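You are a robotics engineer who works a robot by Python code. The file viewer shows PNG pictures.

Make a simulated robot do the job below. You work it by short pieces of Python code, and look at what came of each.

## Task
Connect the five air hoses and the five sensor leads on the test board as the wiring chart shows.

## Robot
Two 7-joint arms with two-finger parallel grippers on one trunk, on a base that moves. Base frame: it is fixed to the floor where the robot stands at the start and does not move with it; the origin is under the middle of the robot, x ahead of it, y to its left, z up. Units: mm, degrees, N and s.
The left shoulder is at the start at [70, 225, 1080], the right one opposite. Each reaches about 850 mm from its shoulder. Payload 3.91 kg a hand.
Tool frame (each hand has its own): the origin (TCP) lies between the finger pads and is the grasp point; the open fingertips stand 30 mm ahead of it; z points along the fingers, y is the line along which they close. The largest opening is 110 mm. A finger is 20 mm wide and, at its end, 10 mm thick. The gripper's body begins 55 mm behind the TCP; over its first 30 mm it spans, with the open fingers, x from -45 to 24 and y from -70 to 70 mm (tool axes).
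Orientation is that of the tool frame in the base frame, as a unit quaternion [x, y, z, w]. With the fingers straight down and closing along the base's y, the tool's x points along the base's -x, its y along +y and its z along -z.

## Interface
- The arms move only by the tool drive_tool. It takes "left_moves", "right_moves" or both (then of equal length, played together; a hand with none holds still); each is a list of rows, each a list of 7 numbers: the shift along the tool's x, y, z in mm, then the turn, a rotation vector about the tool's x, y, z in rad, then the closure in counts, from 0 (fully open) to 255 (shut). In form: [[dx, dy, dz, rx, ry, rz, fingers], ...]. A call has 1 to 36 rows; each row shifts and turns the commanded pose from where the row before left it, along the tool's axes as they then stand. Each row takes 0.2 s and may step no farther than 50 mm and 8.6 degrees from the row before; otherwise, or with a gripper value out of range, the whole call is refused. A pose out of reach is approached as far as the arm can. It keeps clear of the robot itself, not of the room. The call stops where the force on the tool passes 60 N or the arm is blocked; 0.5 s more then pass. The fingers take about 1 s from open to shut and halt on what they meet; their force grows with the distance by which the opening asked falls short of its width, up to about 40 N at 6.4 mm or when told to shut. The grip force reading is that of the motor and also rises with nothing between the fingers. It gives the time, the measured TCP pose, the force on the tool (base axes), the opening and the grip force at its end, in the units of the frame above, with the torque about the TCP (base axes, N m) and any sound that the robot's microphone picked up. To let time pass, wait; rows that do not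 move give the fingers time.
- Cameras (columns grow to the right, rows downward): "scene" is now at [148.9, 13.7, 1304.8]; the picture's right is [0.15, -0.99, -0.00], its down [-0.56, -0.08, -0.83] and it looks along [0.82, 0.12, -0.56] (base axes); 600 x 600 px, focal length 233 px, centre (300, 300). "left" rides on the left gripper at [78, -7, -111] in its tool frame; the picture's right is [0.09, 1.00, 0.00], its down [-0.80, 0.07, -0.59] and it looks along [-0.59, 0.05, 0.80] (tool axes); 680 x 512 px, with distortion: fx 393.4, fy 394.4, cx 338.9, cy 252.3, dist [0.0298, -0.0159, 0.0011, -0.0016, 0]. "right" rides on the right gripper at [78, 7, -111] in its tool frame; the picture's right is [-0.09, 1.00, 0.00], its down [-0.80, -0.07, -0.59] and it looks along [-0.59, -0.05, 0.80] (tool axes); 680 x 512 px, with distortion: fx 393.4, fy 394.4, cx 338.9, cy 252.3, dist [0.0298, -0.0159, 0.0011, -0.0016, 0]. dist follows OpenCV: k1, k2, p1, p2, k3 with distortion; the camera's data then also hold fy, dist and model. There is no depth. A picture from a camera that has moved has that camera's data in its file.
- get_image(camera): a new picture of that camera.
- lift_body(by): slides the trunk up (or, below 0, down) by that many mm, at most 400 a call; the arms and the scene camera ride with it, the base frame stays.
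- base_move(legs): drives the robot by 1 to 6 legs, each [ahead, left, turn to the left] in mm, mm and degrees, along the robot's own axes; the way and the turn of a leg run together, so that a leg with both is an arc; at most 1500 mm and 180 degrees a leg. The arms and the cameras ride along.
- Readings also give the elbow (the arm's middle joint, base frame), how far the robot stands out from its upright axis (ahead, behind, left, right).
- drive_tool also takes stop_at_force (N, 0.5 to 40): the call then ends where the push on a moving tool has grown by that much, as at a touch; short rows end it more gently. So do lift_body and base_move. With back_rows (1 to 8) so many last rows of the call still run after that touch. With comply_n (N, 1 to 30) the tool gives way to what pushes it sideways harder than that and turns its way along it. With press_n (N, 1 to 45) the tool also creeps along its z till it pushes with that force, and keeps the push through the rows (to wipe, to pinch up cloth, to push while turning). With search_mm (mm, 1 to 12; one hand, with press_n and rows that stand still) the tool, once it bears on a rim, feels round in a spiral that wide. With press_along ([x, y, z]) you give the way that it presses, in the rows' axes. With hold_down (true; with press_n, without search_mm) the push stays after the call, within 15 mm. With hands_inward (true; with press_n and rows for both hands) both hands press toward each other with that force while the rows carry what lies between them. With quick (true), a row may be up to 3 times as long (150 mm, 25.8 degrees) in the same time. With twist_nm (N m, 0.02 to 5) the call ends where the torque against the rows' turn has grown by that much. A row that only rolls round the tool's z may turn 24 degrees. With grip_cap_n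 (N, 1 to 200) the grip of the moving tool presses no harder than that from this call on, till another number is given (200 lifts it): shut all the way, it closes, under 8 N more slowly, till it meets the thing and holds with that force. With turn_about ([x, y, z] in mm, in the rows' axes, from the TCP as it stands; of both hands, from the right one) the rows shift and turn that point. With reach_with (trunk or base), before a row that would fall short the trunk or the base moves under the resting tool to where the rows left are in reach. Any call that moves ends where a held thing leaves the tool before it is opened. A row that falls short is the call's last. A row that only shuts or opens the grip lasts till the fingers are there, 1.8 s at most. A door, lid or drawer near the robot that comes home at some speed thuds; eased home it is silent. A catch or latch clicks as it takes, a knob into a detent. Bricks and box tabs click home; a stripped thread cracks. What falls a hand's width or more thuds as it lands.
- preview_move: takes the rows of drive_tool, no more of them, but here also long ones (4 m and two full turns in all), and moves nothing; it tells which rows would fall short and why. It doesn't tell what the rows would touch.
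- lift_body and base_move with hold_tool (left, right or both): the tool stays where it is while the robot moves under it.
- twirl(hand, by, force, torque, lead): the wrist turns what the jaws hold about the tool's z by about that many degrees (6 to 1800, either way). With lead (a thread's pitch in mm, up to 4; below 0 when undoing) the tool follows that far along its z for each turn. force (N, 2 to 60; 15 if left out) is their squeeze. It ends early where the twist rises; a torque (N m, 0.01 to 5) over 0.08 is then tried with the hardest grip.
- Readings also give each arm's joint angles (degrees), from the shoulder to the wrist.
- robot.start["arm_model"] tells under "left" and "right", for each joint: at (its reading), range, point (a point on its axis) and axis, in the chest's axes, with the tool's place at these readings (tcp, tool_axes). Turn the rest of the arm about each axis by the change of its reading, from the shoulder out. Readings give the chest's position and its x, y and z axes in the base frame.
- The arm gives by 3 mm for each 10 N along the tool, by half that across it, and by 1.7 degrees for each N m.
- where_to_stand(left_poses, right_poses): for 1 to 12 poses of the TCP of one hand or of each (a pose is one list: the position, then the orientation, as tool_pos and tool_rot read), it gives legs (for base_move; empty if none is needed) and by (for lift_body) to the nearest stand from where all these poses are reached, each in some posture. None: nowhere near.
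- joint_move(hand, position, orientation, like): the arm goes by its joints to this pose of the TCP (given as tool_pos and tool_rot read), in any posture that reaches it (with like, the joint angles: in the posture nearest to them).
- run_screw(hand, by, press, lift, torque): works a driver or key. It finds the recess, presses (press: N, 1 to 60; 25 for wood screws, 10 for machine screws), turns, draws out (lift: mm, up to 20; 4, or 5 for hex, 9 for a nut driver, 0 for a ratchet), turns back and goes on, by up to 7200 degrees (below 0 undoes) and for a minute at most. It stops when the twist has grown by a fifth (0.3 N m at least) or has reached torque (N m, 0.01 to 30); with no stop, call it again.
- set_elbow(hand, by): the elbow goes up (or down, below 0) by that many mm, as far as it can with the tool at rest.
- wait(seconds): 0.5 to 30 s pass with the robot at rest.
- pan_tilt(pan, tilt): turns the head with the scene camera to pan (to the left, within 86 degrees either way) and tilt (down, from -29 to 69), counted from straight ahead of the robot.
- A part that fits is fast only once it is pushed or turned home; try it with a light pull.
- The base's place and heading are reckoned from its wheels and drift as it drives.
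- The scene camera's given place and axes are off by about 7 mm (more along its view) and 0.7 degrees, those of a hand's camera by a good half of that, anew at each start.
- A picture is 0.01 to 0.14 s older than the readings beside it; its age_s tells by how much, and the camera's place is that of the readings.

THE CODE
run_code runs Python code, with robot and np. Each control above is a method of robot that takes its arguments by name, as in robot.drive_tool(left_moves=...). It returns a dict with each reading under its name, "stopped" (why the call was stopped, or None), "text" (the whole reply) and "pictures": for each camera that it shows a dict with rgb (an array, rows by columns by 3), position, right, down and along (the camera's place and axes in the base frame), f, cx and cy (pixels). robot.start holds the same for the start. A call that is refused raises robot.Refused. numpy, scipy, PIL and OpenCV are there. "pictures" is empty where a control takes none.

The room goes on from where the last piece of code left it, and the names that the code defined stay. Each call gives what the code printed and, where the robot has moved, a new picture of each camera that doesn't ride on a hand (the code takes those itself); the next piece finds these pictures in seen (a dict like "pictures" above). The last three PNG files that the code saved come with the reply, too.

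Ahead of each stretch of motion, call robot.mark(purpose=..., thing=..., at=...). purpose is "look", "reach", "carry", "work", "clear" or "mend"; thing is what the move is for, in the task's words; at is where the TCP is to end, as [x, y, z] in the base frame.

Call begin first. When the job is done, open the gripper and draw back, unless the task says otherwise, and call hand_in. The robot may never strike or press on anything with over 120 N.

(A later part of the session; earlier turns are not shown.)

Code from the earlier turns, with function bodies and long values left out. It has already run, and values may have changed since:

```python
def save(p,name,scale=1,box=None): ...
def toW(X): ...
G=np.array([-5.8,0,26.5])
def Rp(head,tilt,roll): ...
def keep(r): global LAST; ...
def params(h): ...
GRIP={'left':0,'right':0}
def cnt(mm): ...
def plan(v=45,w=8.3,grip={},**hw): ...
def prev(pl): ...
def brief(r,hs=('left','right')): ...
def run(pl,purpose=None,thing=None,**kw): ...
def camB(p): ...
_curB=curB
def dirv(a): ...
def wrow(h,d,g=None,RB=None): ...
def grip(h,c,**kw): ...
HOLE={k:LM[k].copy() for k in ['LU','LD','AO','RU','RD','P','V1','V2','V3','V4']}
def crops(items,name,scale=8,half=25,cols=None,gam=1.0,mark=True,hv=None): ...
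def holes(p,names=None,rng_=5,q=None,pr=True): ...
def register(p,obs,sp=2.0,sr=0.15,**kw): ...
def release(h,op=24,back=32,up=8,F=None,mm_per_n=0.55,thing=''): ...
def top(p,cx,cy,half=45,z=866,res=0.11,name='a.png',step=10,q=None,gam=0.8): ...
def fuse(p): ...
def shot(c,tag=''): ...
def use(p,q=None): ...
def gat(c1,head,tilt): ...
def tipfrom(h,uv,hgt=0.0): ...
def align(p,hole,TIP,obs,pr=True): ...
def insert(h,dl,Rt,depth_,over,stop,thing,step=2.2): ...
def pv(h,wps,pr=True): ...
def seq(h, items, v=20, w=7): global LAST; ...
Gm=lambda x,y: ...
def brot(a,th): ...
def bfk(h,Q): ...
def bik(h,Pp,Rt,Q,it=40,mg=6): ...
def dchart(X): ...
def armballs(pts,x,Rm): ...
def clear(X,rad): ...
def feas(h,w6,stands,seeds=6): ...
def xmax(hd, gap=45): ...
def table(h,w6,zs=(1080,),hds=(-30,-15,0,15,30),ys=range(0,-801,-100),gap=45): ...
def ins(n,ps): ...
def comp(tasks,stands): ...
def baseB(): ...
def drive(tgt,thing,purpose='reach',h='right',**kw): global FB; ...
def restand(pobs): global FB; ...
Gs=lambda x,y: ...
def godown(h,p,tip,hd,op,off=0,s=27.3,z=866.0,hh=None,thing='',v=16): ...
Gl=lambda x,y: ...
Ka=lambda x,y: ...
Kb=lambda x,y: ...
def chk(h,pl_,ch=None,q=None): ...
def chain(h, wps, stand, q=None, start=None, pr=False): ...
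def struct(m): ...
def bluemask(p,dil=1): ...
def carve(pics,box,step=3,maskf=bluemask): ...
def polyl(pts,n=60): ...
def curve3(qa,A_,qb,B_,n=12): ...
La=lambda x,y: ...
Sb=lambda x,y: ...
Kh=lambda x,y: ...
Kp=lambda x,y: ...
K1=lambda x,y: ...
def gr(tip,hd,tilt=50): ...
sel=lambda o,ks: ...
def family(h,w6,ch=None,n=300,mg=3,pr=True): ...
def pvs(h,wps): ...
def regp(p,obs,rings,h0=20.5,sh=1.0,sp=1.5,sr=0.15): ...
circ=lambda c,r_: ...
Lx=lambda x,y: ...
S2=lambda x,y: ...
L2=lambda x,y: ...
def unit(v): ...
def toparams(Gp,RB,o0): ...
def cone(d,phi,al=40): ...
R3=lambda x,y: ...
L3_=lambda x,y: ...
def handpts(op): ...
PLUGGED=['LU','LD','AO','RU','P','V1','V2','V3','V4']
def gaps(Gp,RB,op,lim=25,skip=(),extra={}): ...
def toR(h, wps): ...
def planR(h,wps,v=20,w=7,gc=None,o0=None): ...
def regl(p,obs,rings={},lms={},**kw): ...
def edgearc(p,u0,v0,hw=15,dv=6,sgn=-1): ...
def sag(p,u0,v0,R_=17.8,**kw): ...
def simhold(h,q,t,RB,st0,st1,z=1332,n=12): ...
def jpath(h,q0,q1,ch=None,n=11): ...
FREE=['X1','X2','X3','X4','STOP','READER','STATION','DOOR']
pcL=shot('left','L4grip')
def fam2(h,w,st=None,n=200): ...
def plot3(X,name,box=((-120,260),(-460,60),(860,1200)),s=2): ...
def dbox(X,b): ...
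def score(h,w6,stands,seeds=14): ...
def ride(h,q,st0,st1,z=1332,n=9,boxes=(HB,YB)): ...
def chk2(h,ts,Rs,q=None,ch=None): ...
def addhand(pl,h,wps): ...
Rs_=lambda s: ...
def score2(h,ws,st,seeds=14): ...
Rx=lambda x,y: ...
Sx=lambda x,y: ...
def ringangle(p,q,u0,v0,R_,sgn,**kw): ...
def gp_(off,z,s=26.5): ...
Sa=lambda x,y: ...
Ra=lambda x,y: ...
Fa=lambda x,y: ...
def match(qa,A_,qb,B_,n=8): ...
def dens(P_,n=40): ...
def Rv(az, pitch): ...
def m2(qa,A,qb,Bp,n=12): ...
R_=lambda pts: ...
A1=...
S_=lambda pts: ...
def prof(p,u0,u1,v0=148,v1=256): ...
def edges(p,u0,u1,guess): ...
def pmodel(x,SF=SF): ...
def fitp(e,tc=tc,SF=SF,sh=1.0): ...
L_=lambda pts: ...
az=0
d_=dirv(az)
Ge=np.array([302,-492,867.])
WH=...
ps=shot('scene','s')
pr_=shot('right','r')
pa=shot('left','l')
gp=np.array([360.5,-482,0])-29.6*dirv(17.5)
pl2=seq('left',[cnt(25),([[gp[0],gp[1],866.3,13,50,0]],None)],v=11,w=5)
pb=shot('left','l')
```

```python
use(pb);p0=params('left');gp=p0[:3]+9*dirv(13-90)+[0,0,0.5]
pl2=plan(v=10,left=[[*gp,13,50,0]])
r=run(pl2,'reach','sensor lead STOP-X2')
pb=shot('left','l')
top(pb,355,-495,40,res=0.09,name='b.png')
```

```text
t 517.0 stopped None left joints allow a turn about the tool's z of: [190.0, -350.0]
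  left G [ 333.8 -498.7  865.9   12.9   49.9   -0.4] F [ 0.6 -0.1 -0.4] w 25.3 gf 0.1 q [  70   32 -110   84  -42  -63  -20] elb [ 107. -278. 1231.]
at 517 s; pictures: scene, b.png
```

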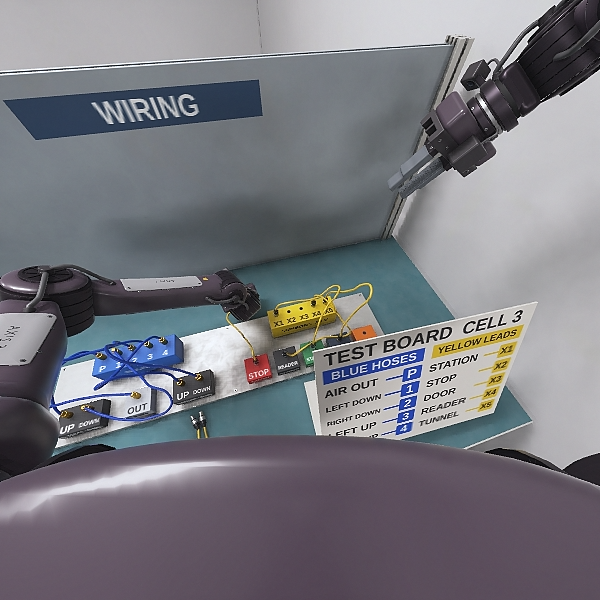

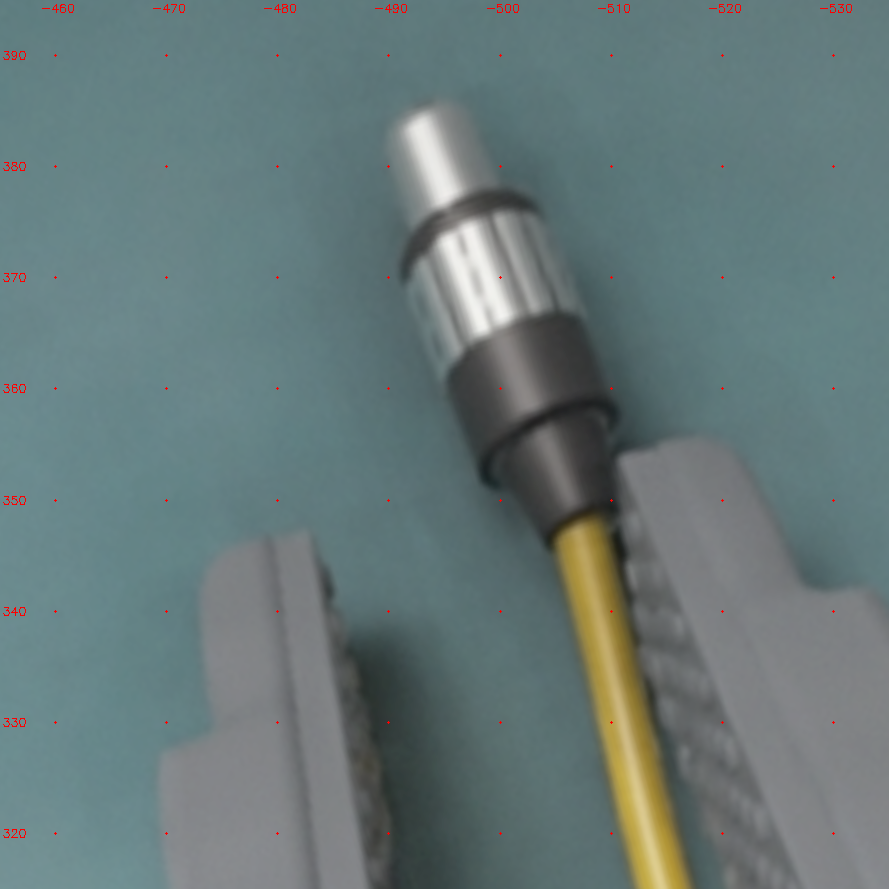

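```python
use(pb);p0=params('left');gp=p0[:3]+9*dirv(13-90)+[0,0,0.5]
pl2=plan(v=10,left=[[*gp,13,50,0]],grip={'left':cnt(42)})
r=run(pl2,'reach','sensor lead STOP-X2')
pb=shot('left','l');pr_=shot('right','r')
top(pb,355,-510,45,res=0.1,name='b.png');crops([(pr_,(290,110))],'c.png',4,120,mark=False,hv=110)
```

```text
t 518.0 stopped None left joints allow a turn about the tool's z of: [190.0, -350.0]
  left G [ 337.5 -507.8  866.1   13.4   49.9    0.3] F [ 0.6 -0.5  0.6] w 42.4 gf 0.1 q [  69   31 -108   83  -44  -63  -20] elb [ 105. -286. 1229.]
at 518 s; pictures: scene, b.png, c.png
```

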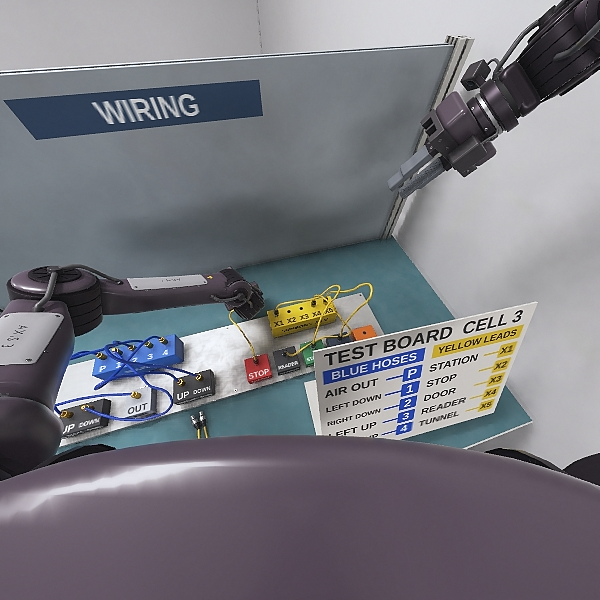

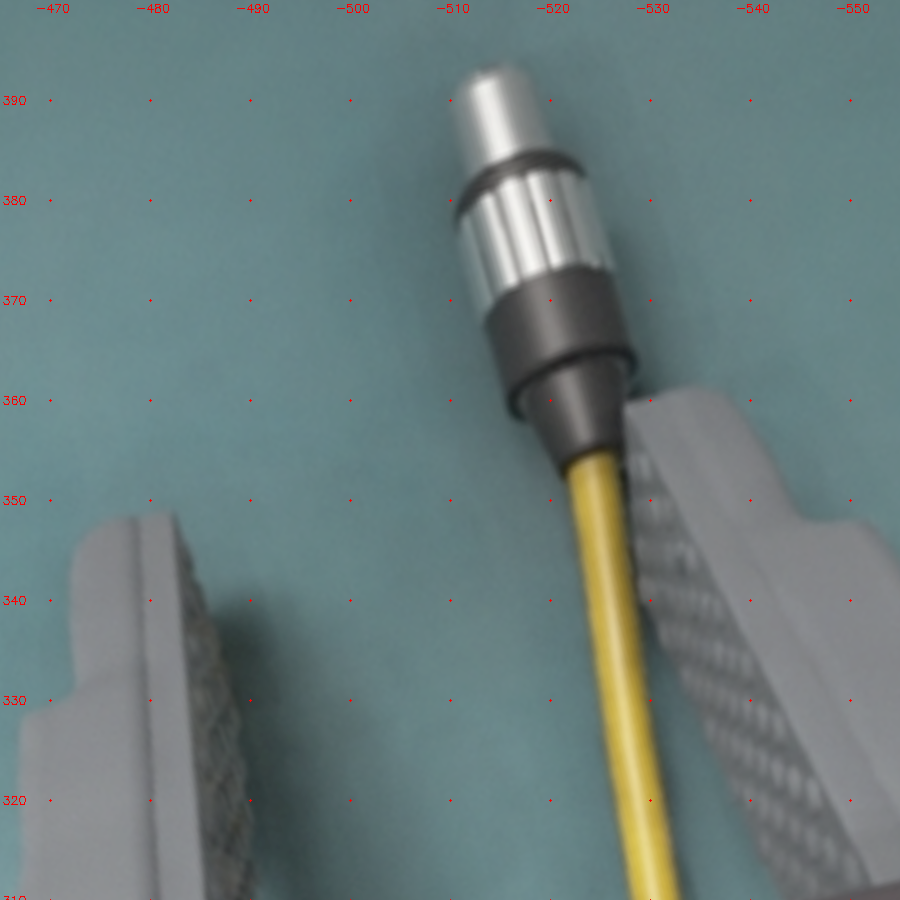

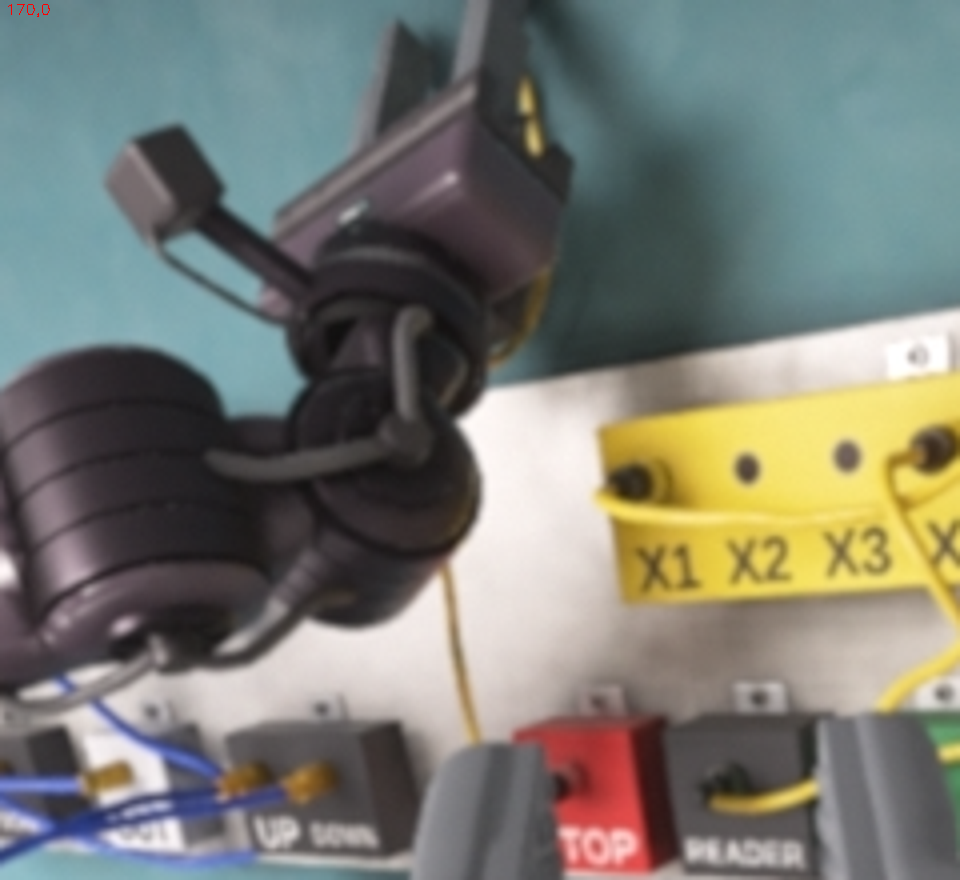

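```python
use(pb);p0=params('left');gp=p0[:3]+27*dirv(11)+4*dirv(11-90)+[0,0,0.3]
print(gp,gaps(gp,Rp(11,50,0),40,45))
pl2=plan(v=8,left=[[*gp,11,50,0]],grip={'left':cnt(34)})
r=run(pl2,'reach','sensor lead STOP-X2',stop_at_force=5)
pb=shot('left','l');ps=shot('scene','s')
top(pb,385,-510,45,res=0.1,name='b.png');crops([(ps,(255,325))],'c.png',8,60,mark=False,hv=55)
```

```text
[ 365.17 -507.08  866.79] f+1/table 1 f-1/table 1 body/table 29
t 520.1 stopped None left joints allow a turn about the tool's z of: [180.0, -340.0]
  left G [ 363.9 -505.9  866.8   10.9   50.2   -0.2] F [-0.6  0.4 -0.1] w 34.2 gf 0.1 q [  72   30 -113   79  -37  -58  -24] elb [ 110. -287. 1241.]
at 521 s; pictures: scene, b.png, c.png
```

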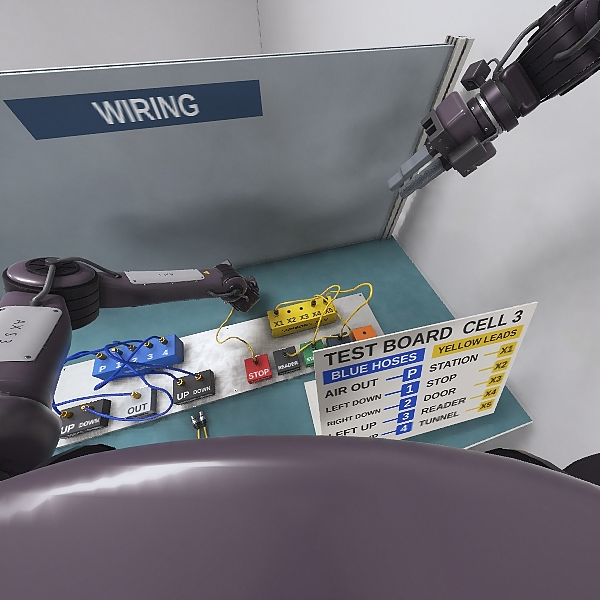

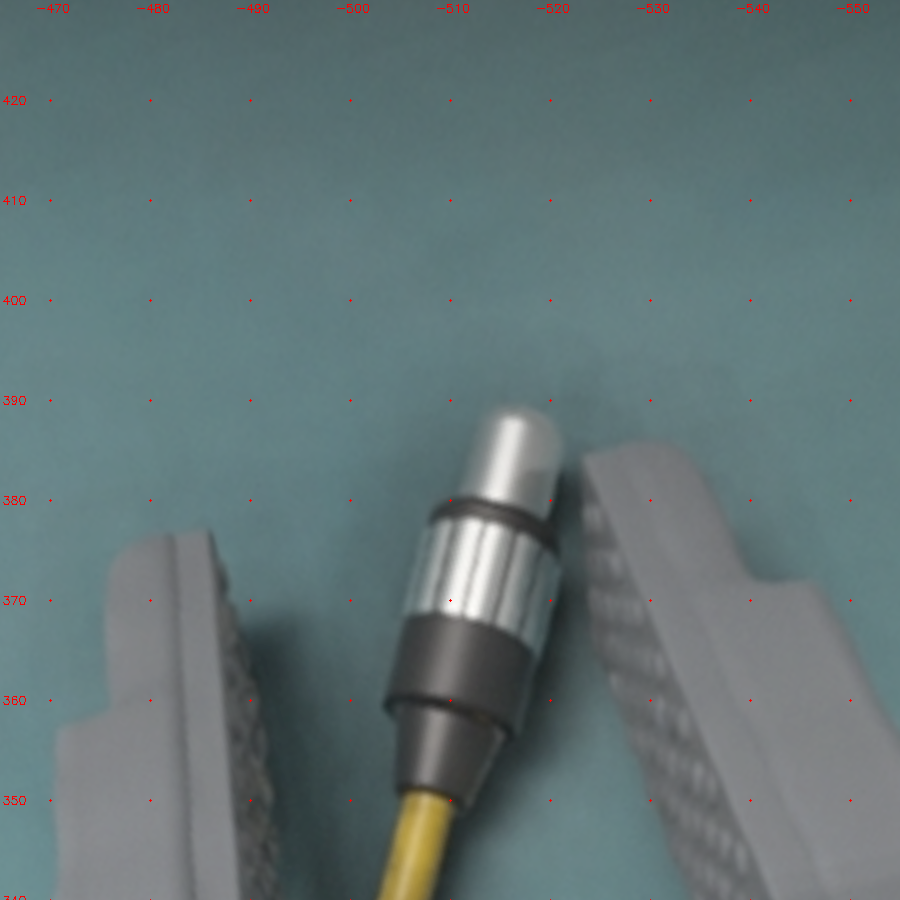

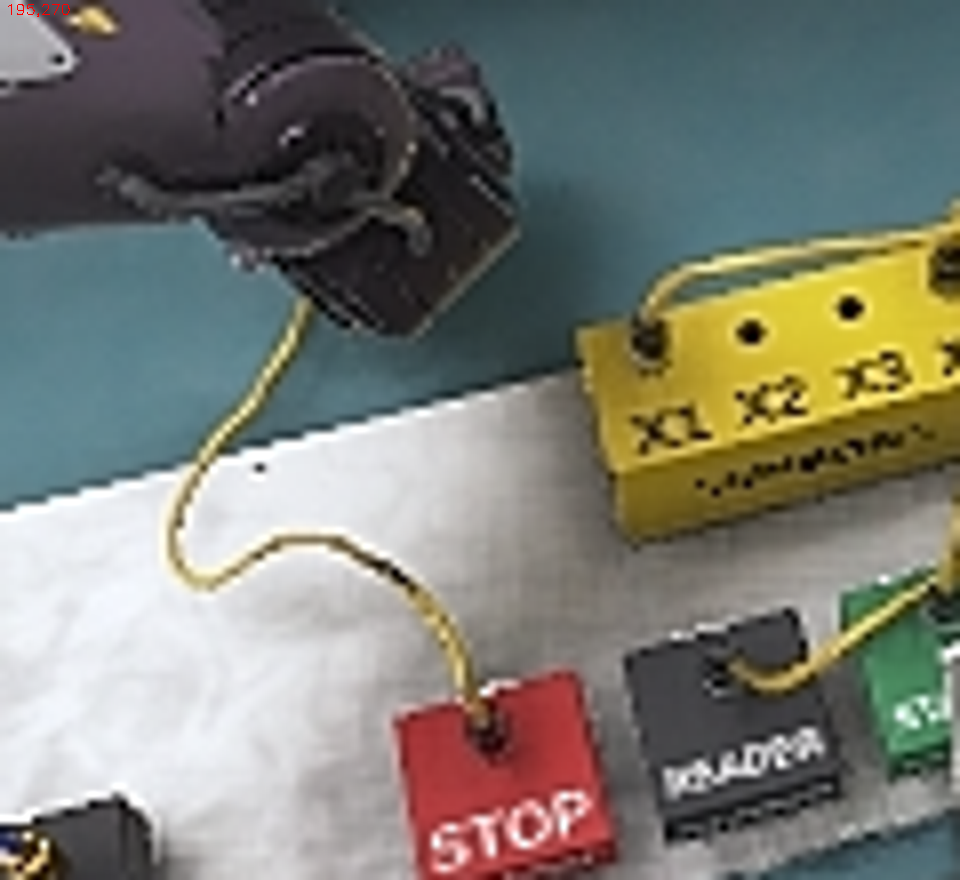

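```python
use(pb);gp=np.array([389.3,-517.3,0])-29.0*dirv(-14)
pl2=plan(v=8,w=6,left=[[gp[0],gp[1],866.2,-10,50,0]],grip={'left':cnt(26)})
r=run(pl2,'reach','sensor lead STOP-X2')
pb=shot('left','l')
crops([(pb,(340,205)),(pcL,(340,205))],'a.png',5,55,gam=0.8,mark=False,hv=75)
```

```text
t 522.2 stopped None left joints allow a turn about the tool's z of: [140.0, -360.0]
  left G [ 361.3 -508.8  867.2   -9.6   49.9    0.3] F [ 0.9 -0.5 -0.5] w 25.4 gf 0.0 q [  80   37 -130   87   -8  -45  -50] elb [ 111. -251. 1278.]
at 522 s; pictures: scene, a.png
```

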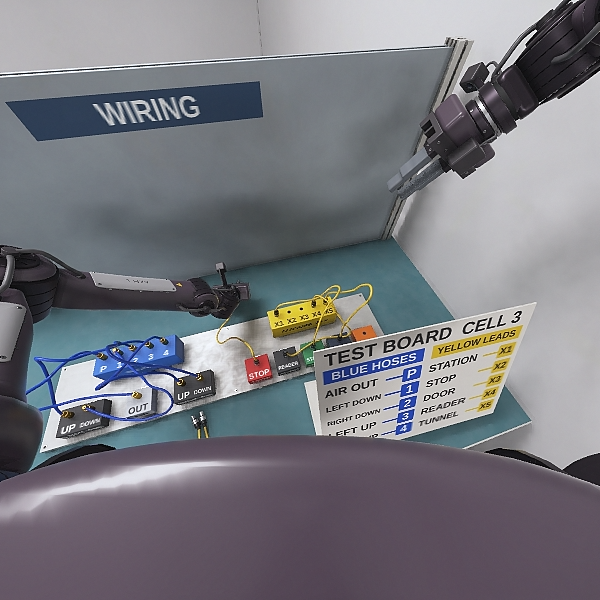

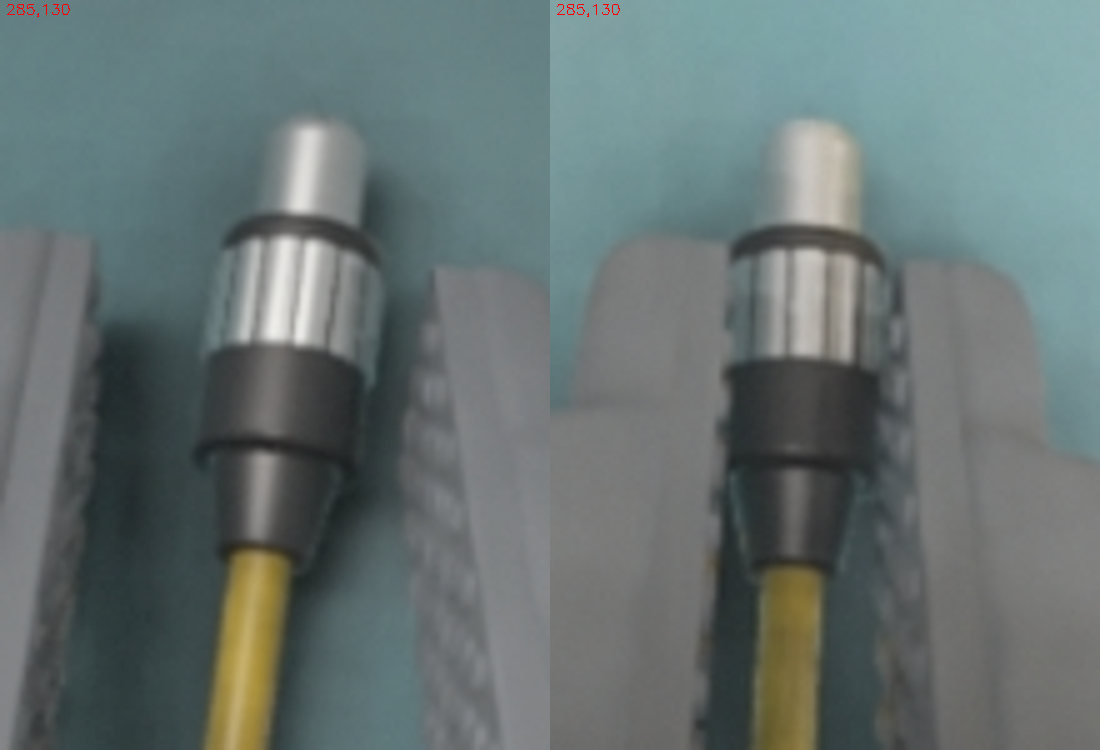

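```python
h='left';d_=dirv(-10)*0.9+[0,0,-1.3]+1.5*dirv(-100)
r=keep(robot.drive_tool(left_moves=[wrow(h,d_),[0,0,0,0,0,0,255]]));GRIP[h]=255;brief(r,[h])
pcB=shot('left','l')
crops([(pcB,(340,205)),(pcL,(340,205))],'a.png',5,55,gam=0.8,mark=False,hv=75)
```

```text
t 523.0 stopped None left joints allow a turn about the tool's z of: [140.0, -360.0]
  left G [ 361.4 -510.9  866.1  -10.3   50.1    0.2] F [ 0.1 -0.6  1.1] w 12.5 gf 39.9 q [  79   38 -128   87   -8  -45  -51] elb [ 111. -251. 1270.]
at 523 s; pictures: scene, a.png
```

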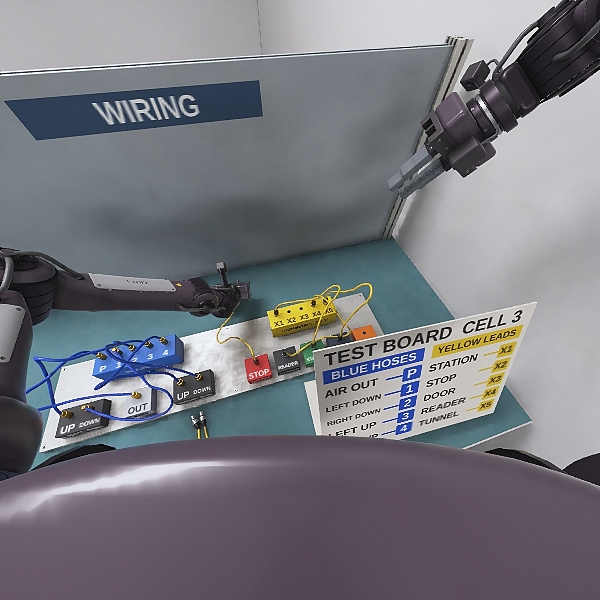

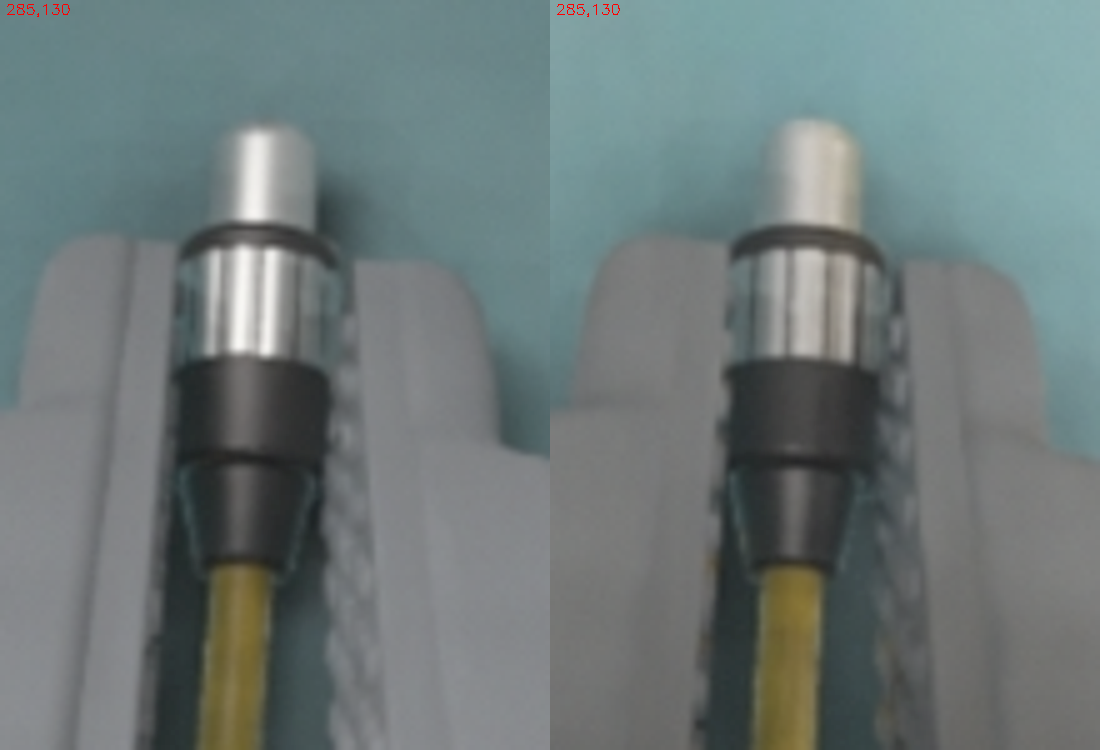

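```python
WI=[([338,-518,915],Rv(-5,42)),([278,-565,990],Rv(8,8)),([228,-630,990],Rv(19,-30)),([204,-642,974],Rv(22,-39))]
pl2=planR('left',WI,v=22,w=7.5,o0=[-158,40,-180]);prev(pl2)
p_=pl2['left'];lg=chk2('left',p_['ts'],p_['Rs'])
for t_,R__ in list(zip(p_['ts'],p_['Rs'].as_matrix()))[::2]: print((t_+R__@G).round(0),gaps(t_+R__@G,R__,13,40,extra={'sta':A1[:5]}))
r=run(pl2,'carry','sensor lead STOP-X2')
pa=shot('left','l');ps=shot('scene','s');pr_=shot('right','r')
save(pa,'a.png',1.5);crops([(ps,(290,320))],'b.png',7,70,mark=False,hv=60);crops([(pr_,(330,130))],'c.png',4,130,mark=False,hv=110)
```

```text
16 rows; every row is in reach
left chart 201 hoses -15 err 0 qmin [  76.    1. -130.   36.  -82.  -47.  -53.] qmax [ 91.  43. -89.  94.  -8.  68. -14.] end [  88.    1. -130.   37.  -74.   68.  -16.]
[ 361. -511.  866.] f+1/table 1 f-1/table 1 body/table 28
[ 349. -514.  895.] f-1/table 29 f+1/table 29
[ 328. -523.  931.] 
[ 307. -538.  965.] 
[ 284. -559.  989.] 
[ 265. -582.  990.] 
[ 248. -608.  990.] 
[ 228. -630.  990.] cam/wall 39
[ 204. -642.  974.] f-1/plugX1 25 f-1/sta 25 f+1/sta 34 f-1/yel 35 f+1/yel 39
t 527.3 stopped None left joints allow a turn about the tool's z of: [200.0, -200.0]
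  left G [ 204.2 -641.3  972.9 -157.7   39.2 -179.8] F [ 0.6 -0.3  0.4] w 12.5 gf 40.1 q [  89    4 -127   41  -74   65  -15] elb [ 117. -428. 1313.]
at 527 s; pictures: scene, a.png, b.png, c.png
```

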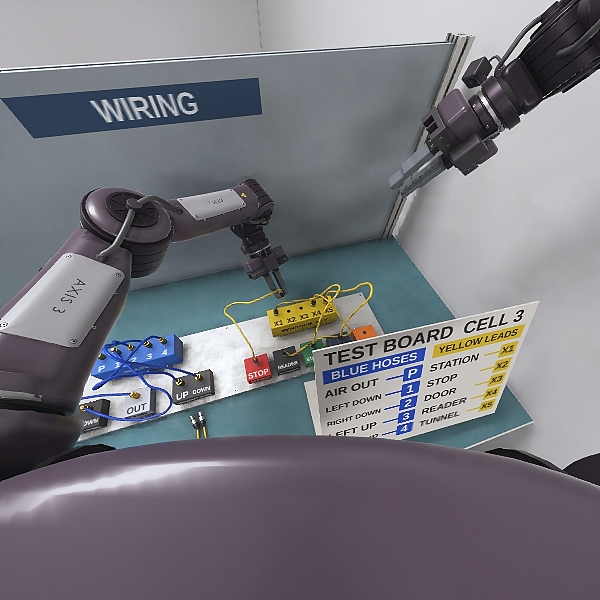

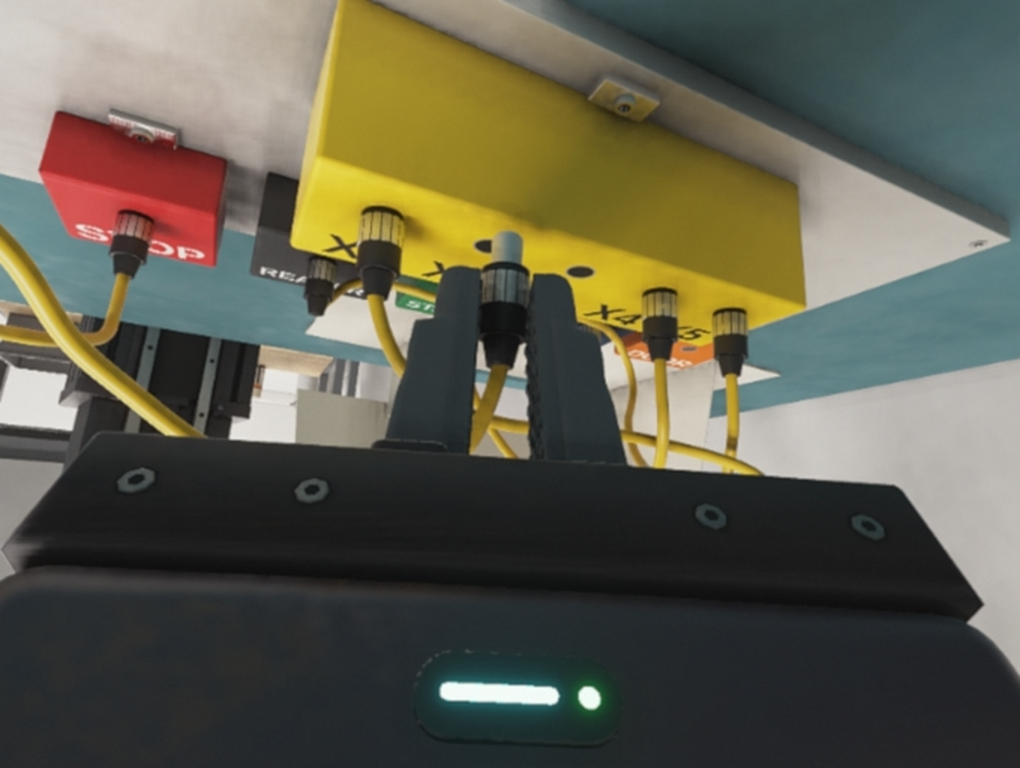

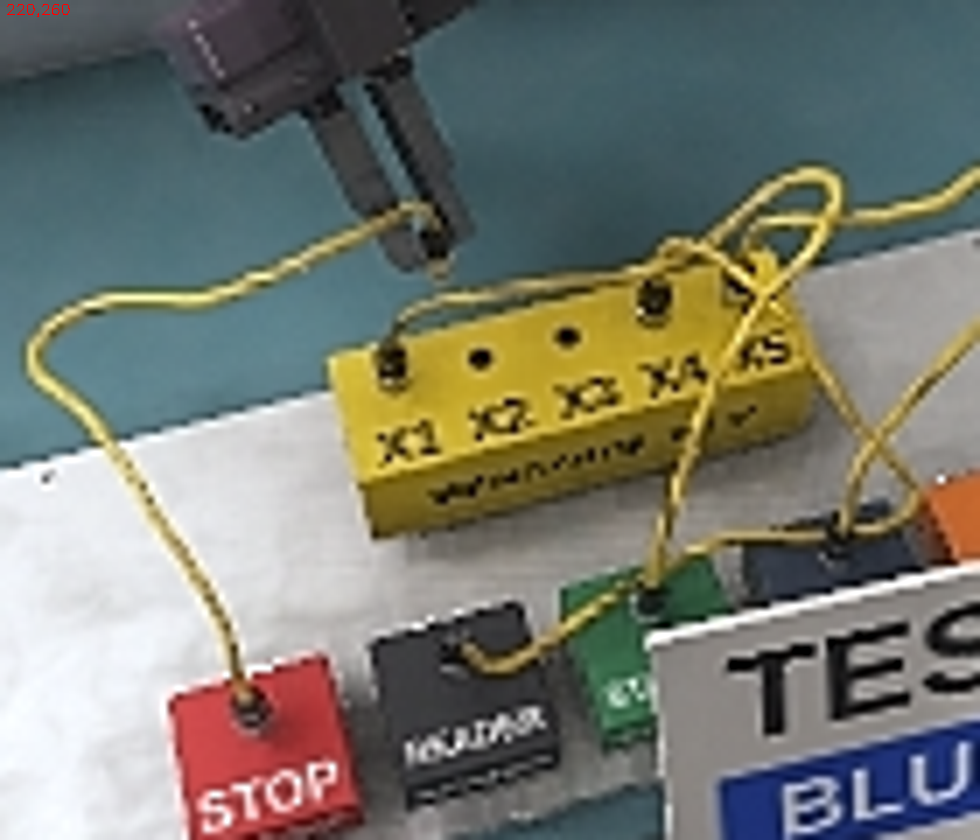

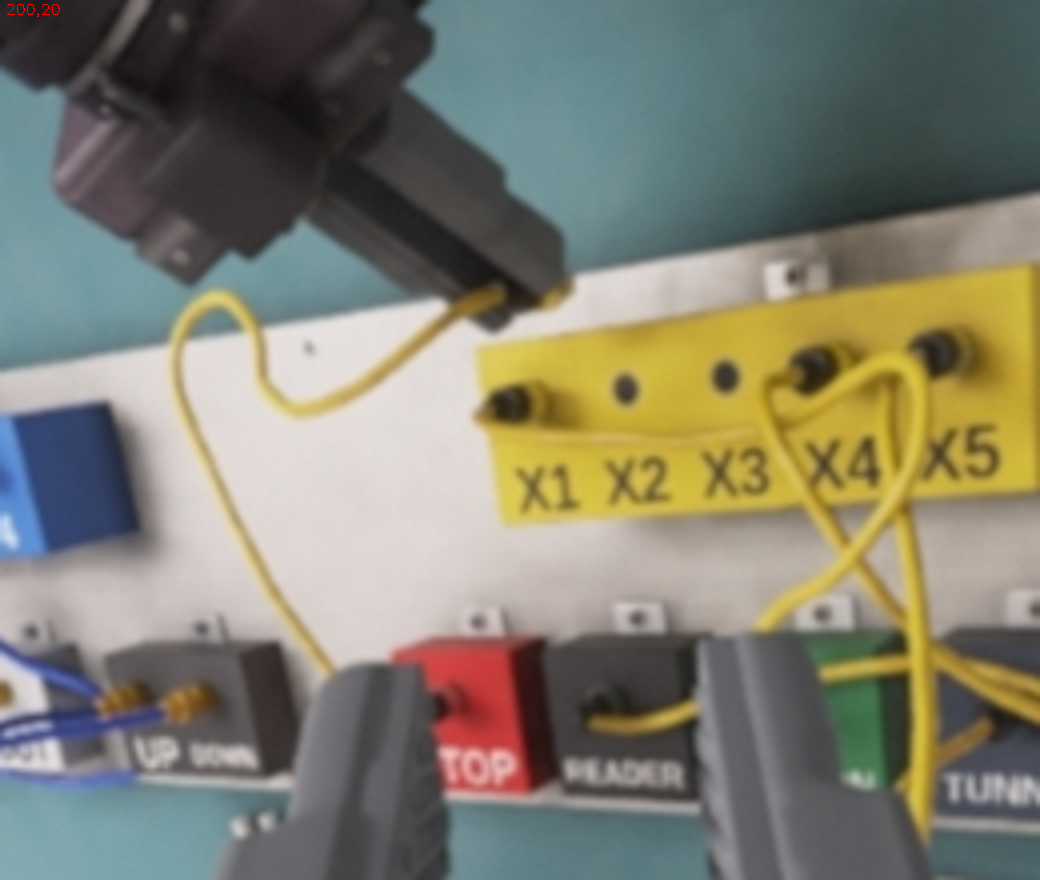

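```python
o=holes(pa,['X3'],8);q_=register(pa,o) if o else camB(pa);use(pa,q_)
pl2=planR('left',[(HOLE['X2']+[0,0,37],Rv(21,-40))],v=12,o0=[-159,40,-180])
r=run(pl2,'carry','sensor lead STOP-X2')
pa=shot('left','l');o=holes(pa,FREE,8)
crops([(pa,(338,190)),(pcB,(338,190))],'a.png',6,55,gam=0.7,mark=False,hv=75)
eB=edges(pcB,338.5,332.5,[154,175,179.5,202,243]);eN=edges(pa,338.5,332.5,[154,175,179.5,202,243]);print(eB,eN)
```

```text
X3 [-0.8 -1.9] 0.74 0.71 | 
reg shift [-0.35  1.09 -0.59] [-0.01  0.02  0.01] res [-0. -0.]
t 528.9 stopped None left joints allow a turn about the tool's z of: [200.0, -190.0]
  left G [ 170.9 -650.5  969.7 -158.5   39.7 -179.5] F [0.5 0.2 0.4] w 12.5 gf 40.0 q [  89   10 -118   54  -71   55   -8] elb [ 126. -396. 1311.]
X2 [-1.3 -1.8] 0.68 0.71 | X3 [-1.4 -2.3] 0.62 0.70 | DOOR [-7.3 -3.5] 0.30 0.32 | 
[155.69 173.88 179.16 200.51 242.75] [154.45 173.87 179.09 200.44 242.46]
at 529 s; pictures: scene, a.png
```

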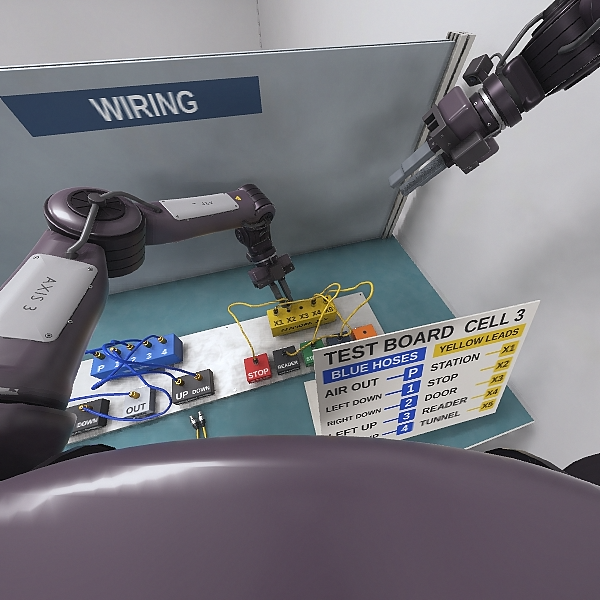

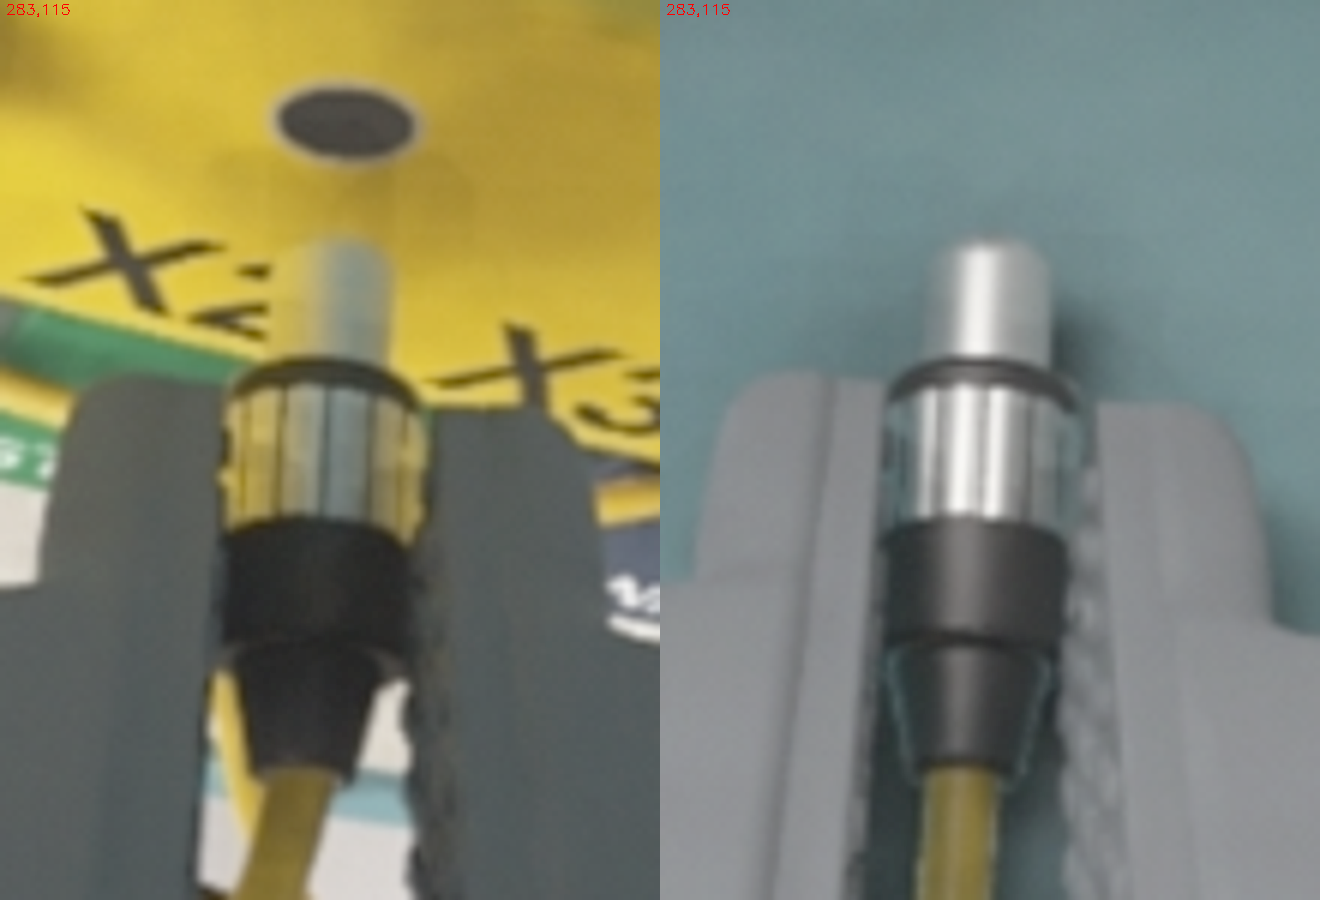

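```python
TIP,s=tipfrom('left',(338.2,154.0),0.0);print(s)
dl,t,Rt=align(pa,'X2',TIP,sel(o,['X2','X3']))
r=insert('left',dl,Rt,12,10.5,22,'sensor lead STOP-X2',step=2.6)
pb=shot('left','l')
crops([(pb,(320,190))],'a.png',5,130,gam=0.8,mark=False,hv=80)
```

```text
28.56126489897014
reg shift [-0.22  0.95 -0.9 ] [-0.05  0.04  0.03] res [ 0.   0.  -0.  -0.1]
delta [ 0.06 -0.31 -9.06] axis [ 0.01 -0.   -1.  ]
t 532.1 stopped stopped in row 12 (left hand): the force on the tool changed by as much as was asked; the commanded pose now lies on the row's line, as far along as the tool got left joints allow a turn about the tool's z of: [200.0, -190.0] heard: snap stopped in row 12 (left hand): the force on the tool changed by as much as was asked; the commanded pose now lies on the row's line, as far along as the tool got
  left G [ 170.4 -650.5  947.1 -159.    40.5 -180.2] F [-1.2  1.3  1.9] w 12.5 gf 39.9 q [  87    8 -121   49  -70   57   -9] elb [ 121. -410. 1297.]
at 532 s; pictures: scene, a.png
```

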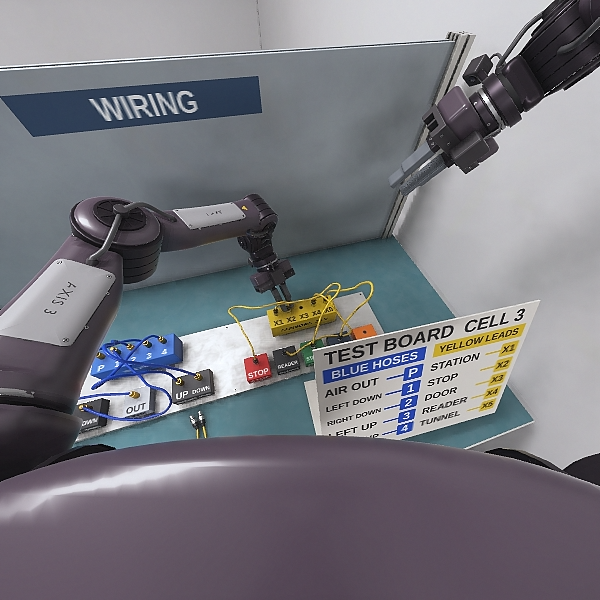

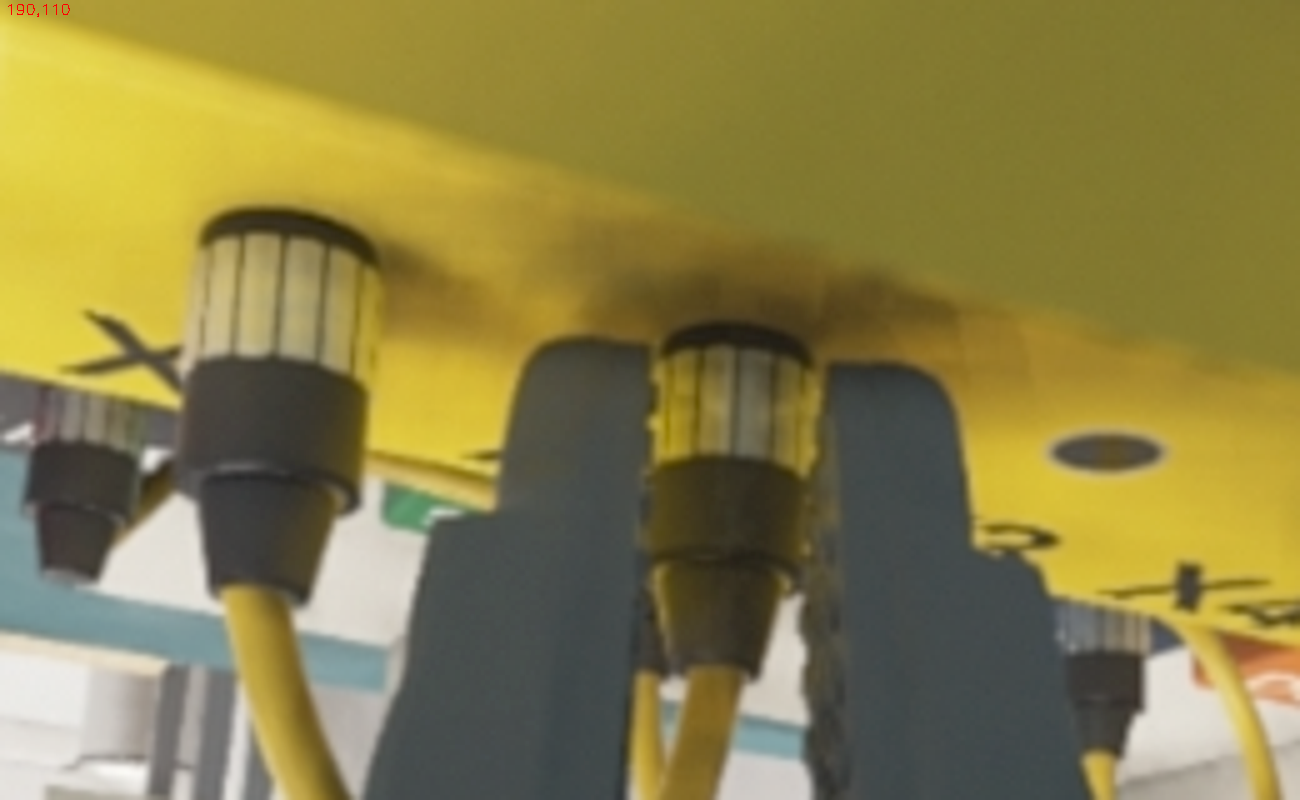

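```python
r=release('left',19,42,14,thing='sensor lead STOP-X2')
PLUGGED.append('X2');FREE.remove('X2')
pa=shot('left','l');ps=shot('scene','s');pr_=shot('right','r')
save(pa,'a.png',1.5);crops([(ps,(300,320))],'b.png',7,85,mark=False,hv=60);crops([(pr_,(370,130))],'c.png',4,170,mark=False,hv=110)
```

```text
t 535.0 stopped None left joints allow a turn about the tool's z of: [190.0, -200.0]
  left G [ 208.7 -634.7  961.5 -159.3   39.9 -180.4] F [-0.5 -0.1 -0.2] w 19.5 gf 0.0 q [  89    2 -135   39  -68   72  -13] elb [ 118. -436. 1305.]
at 535 s; pictures: scene, a.png, b.png, c.png
```

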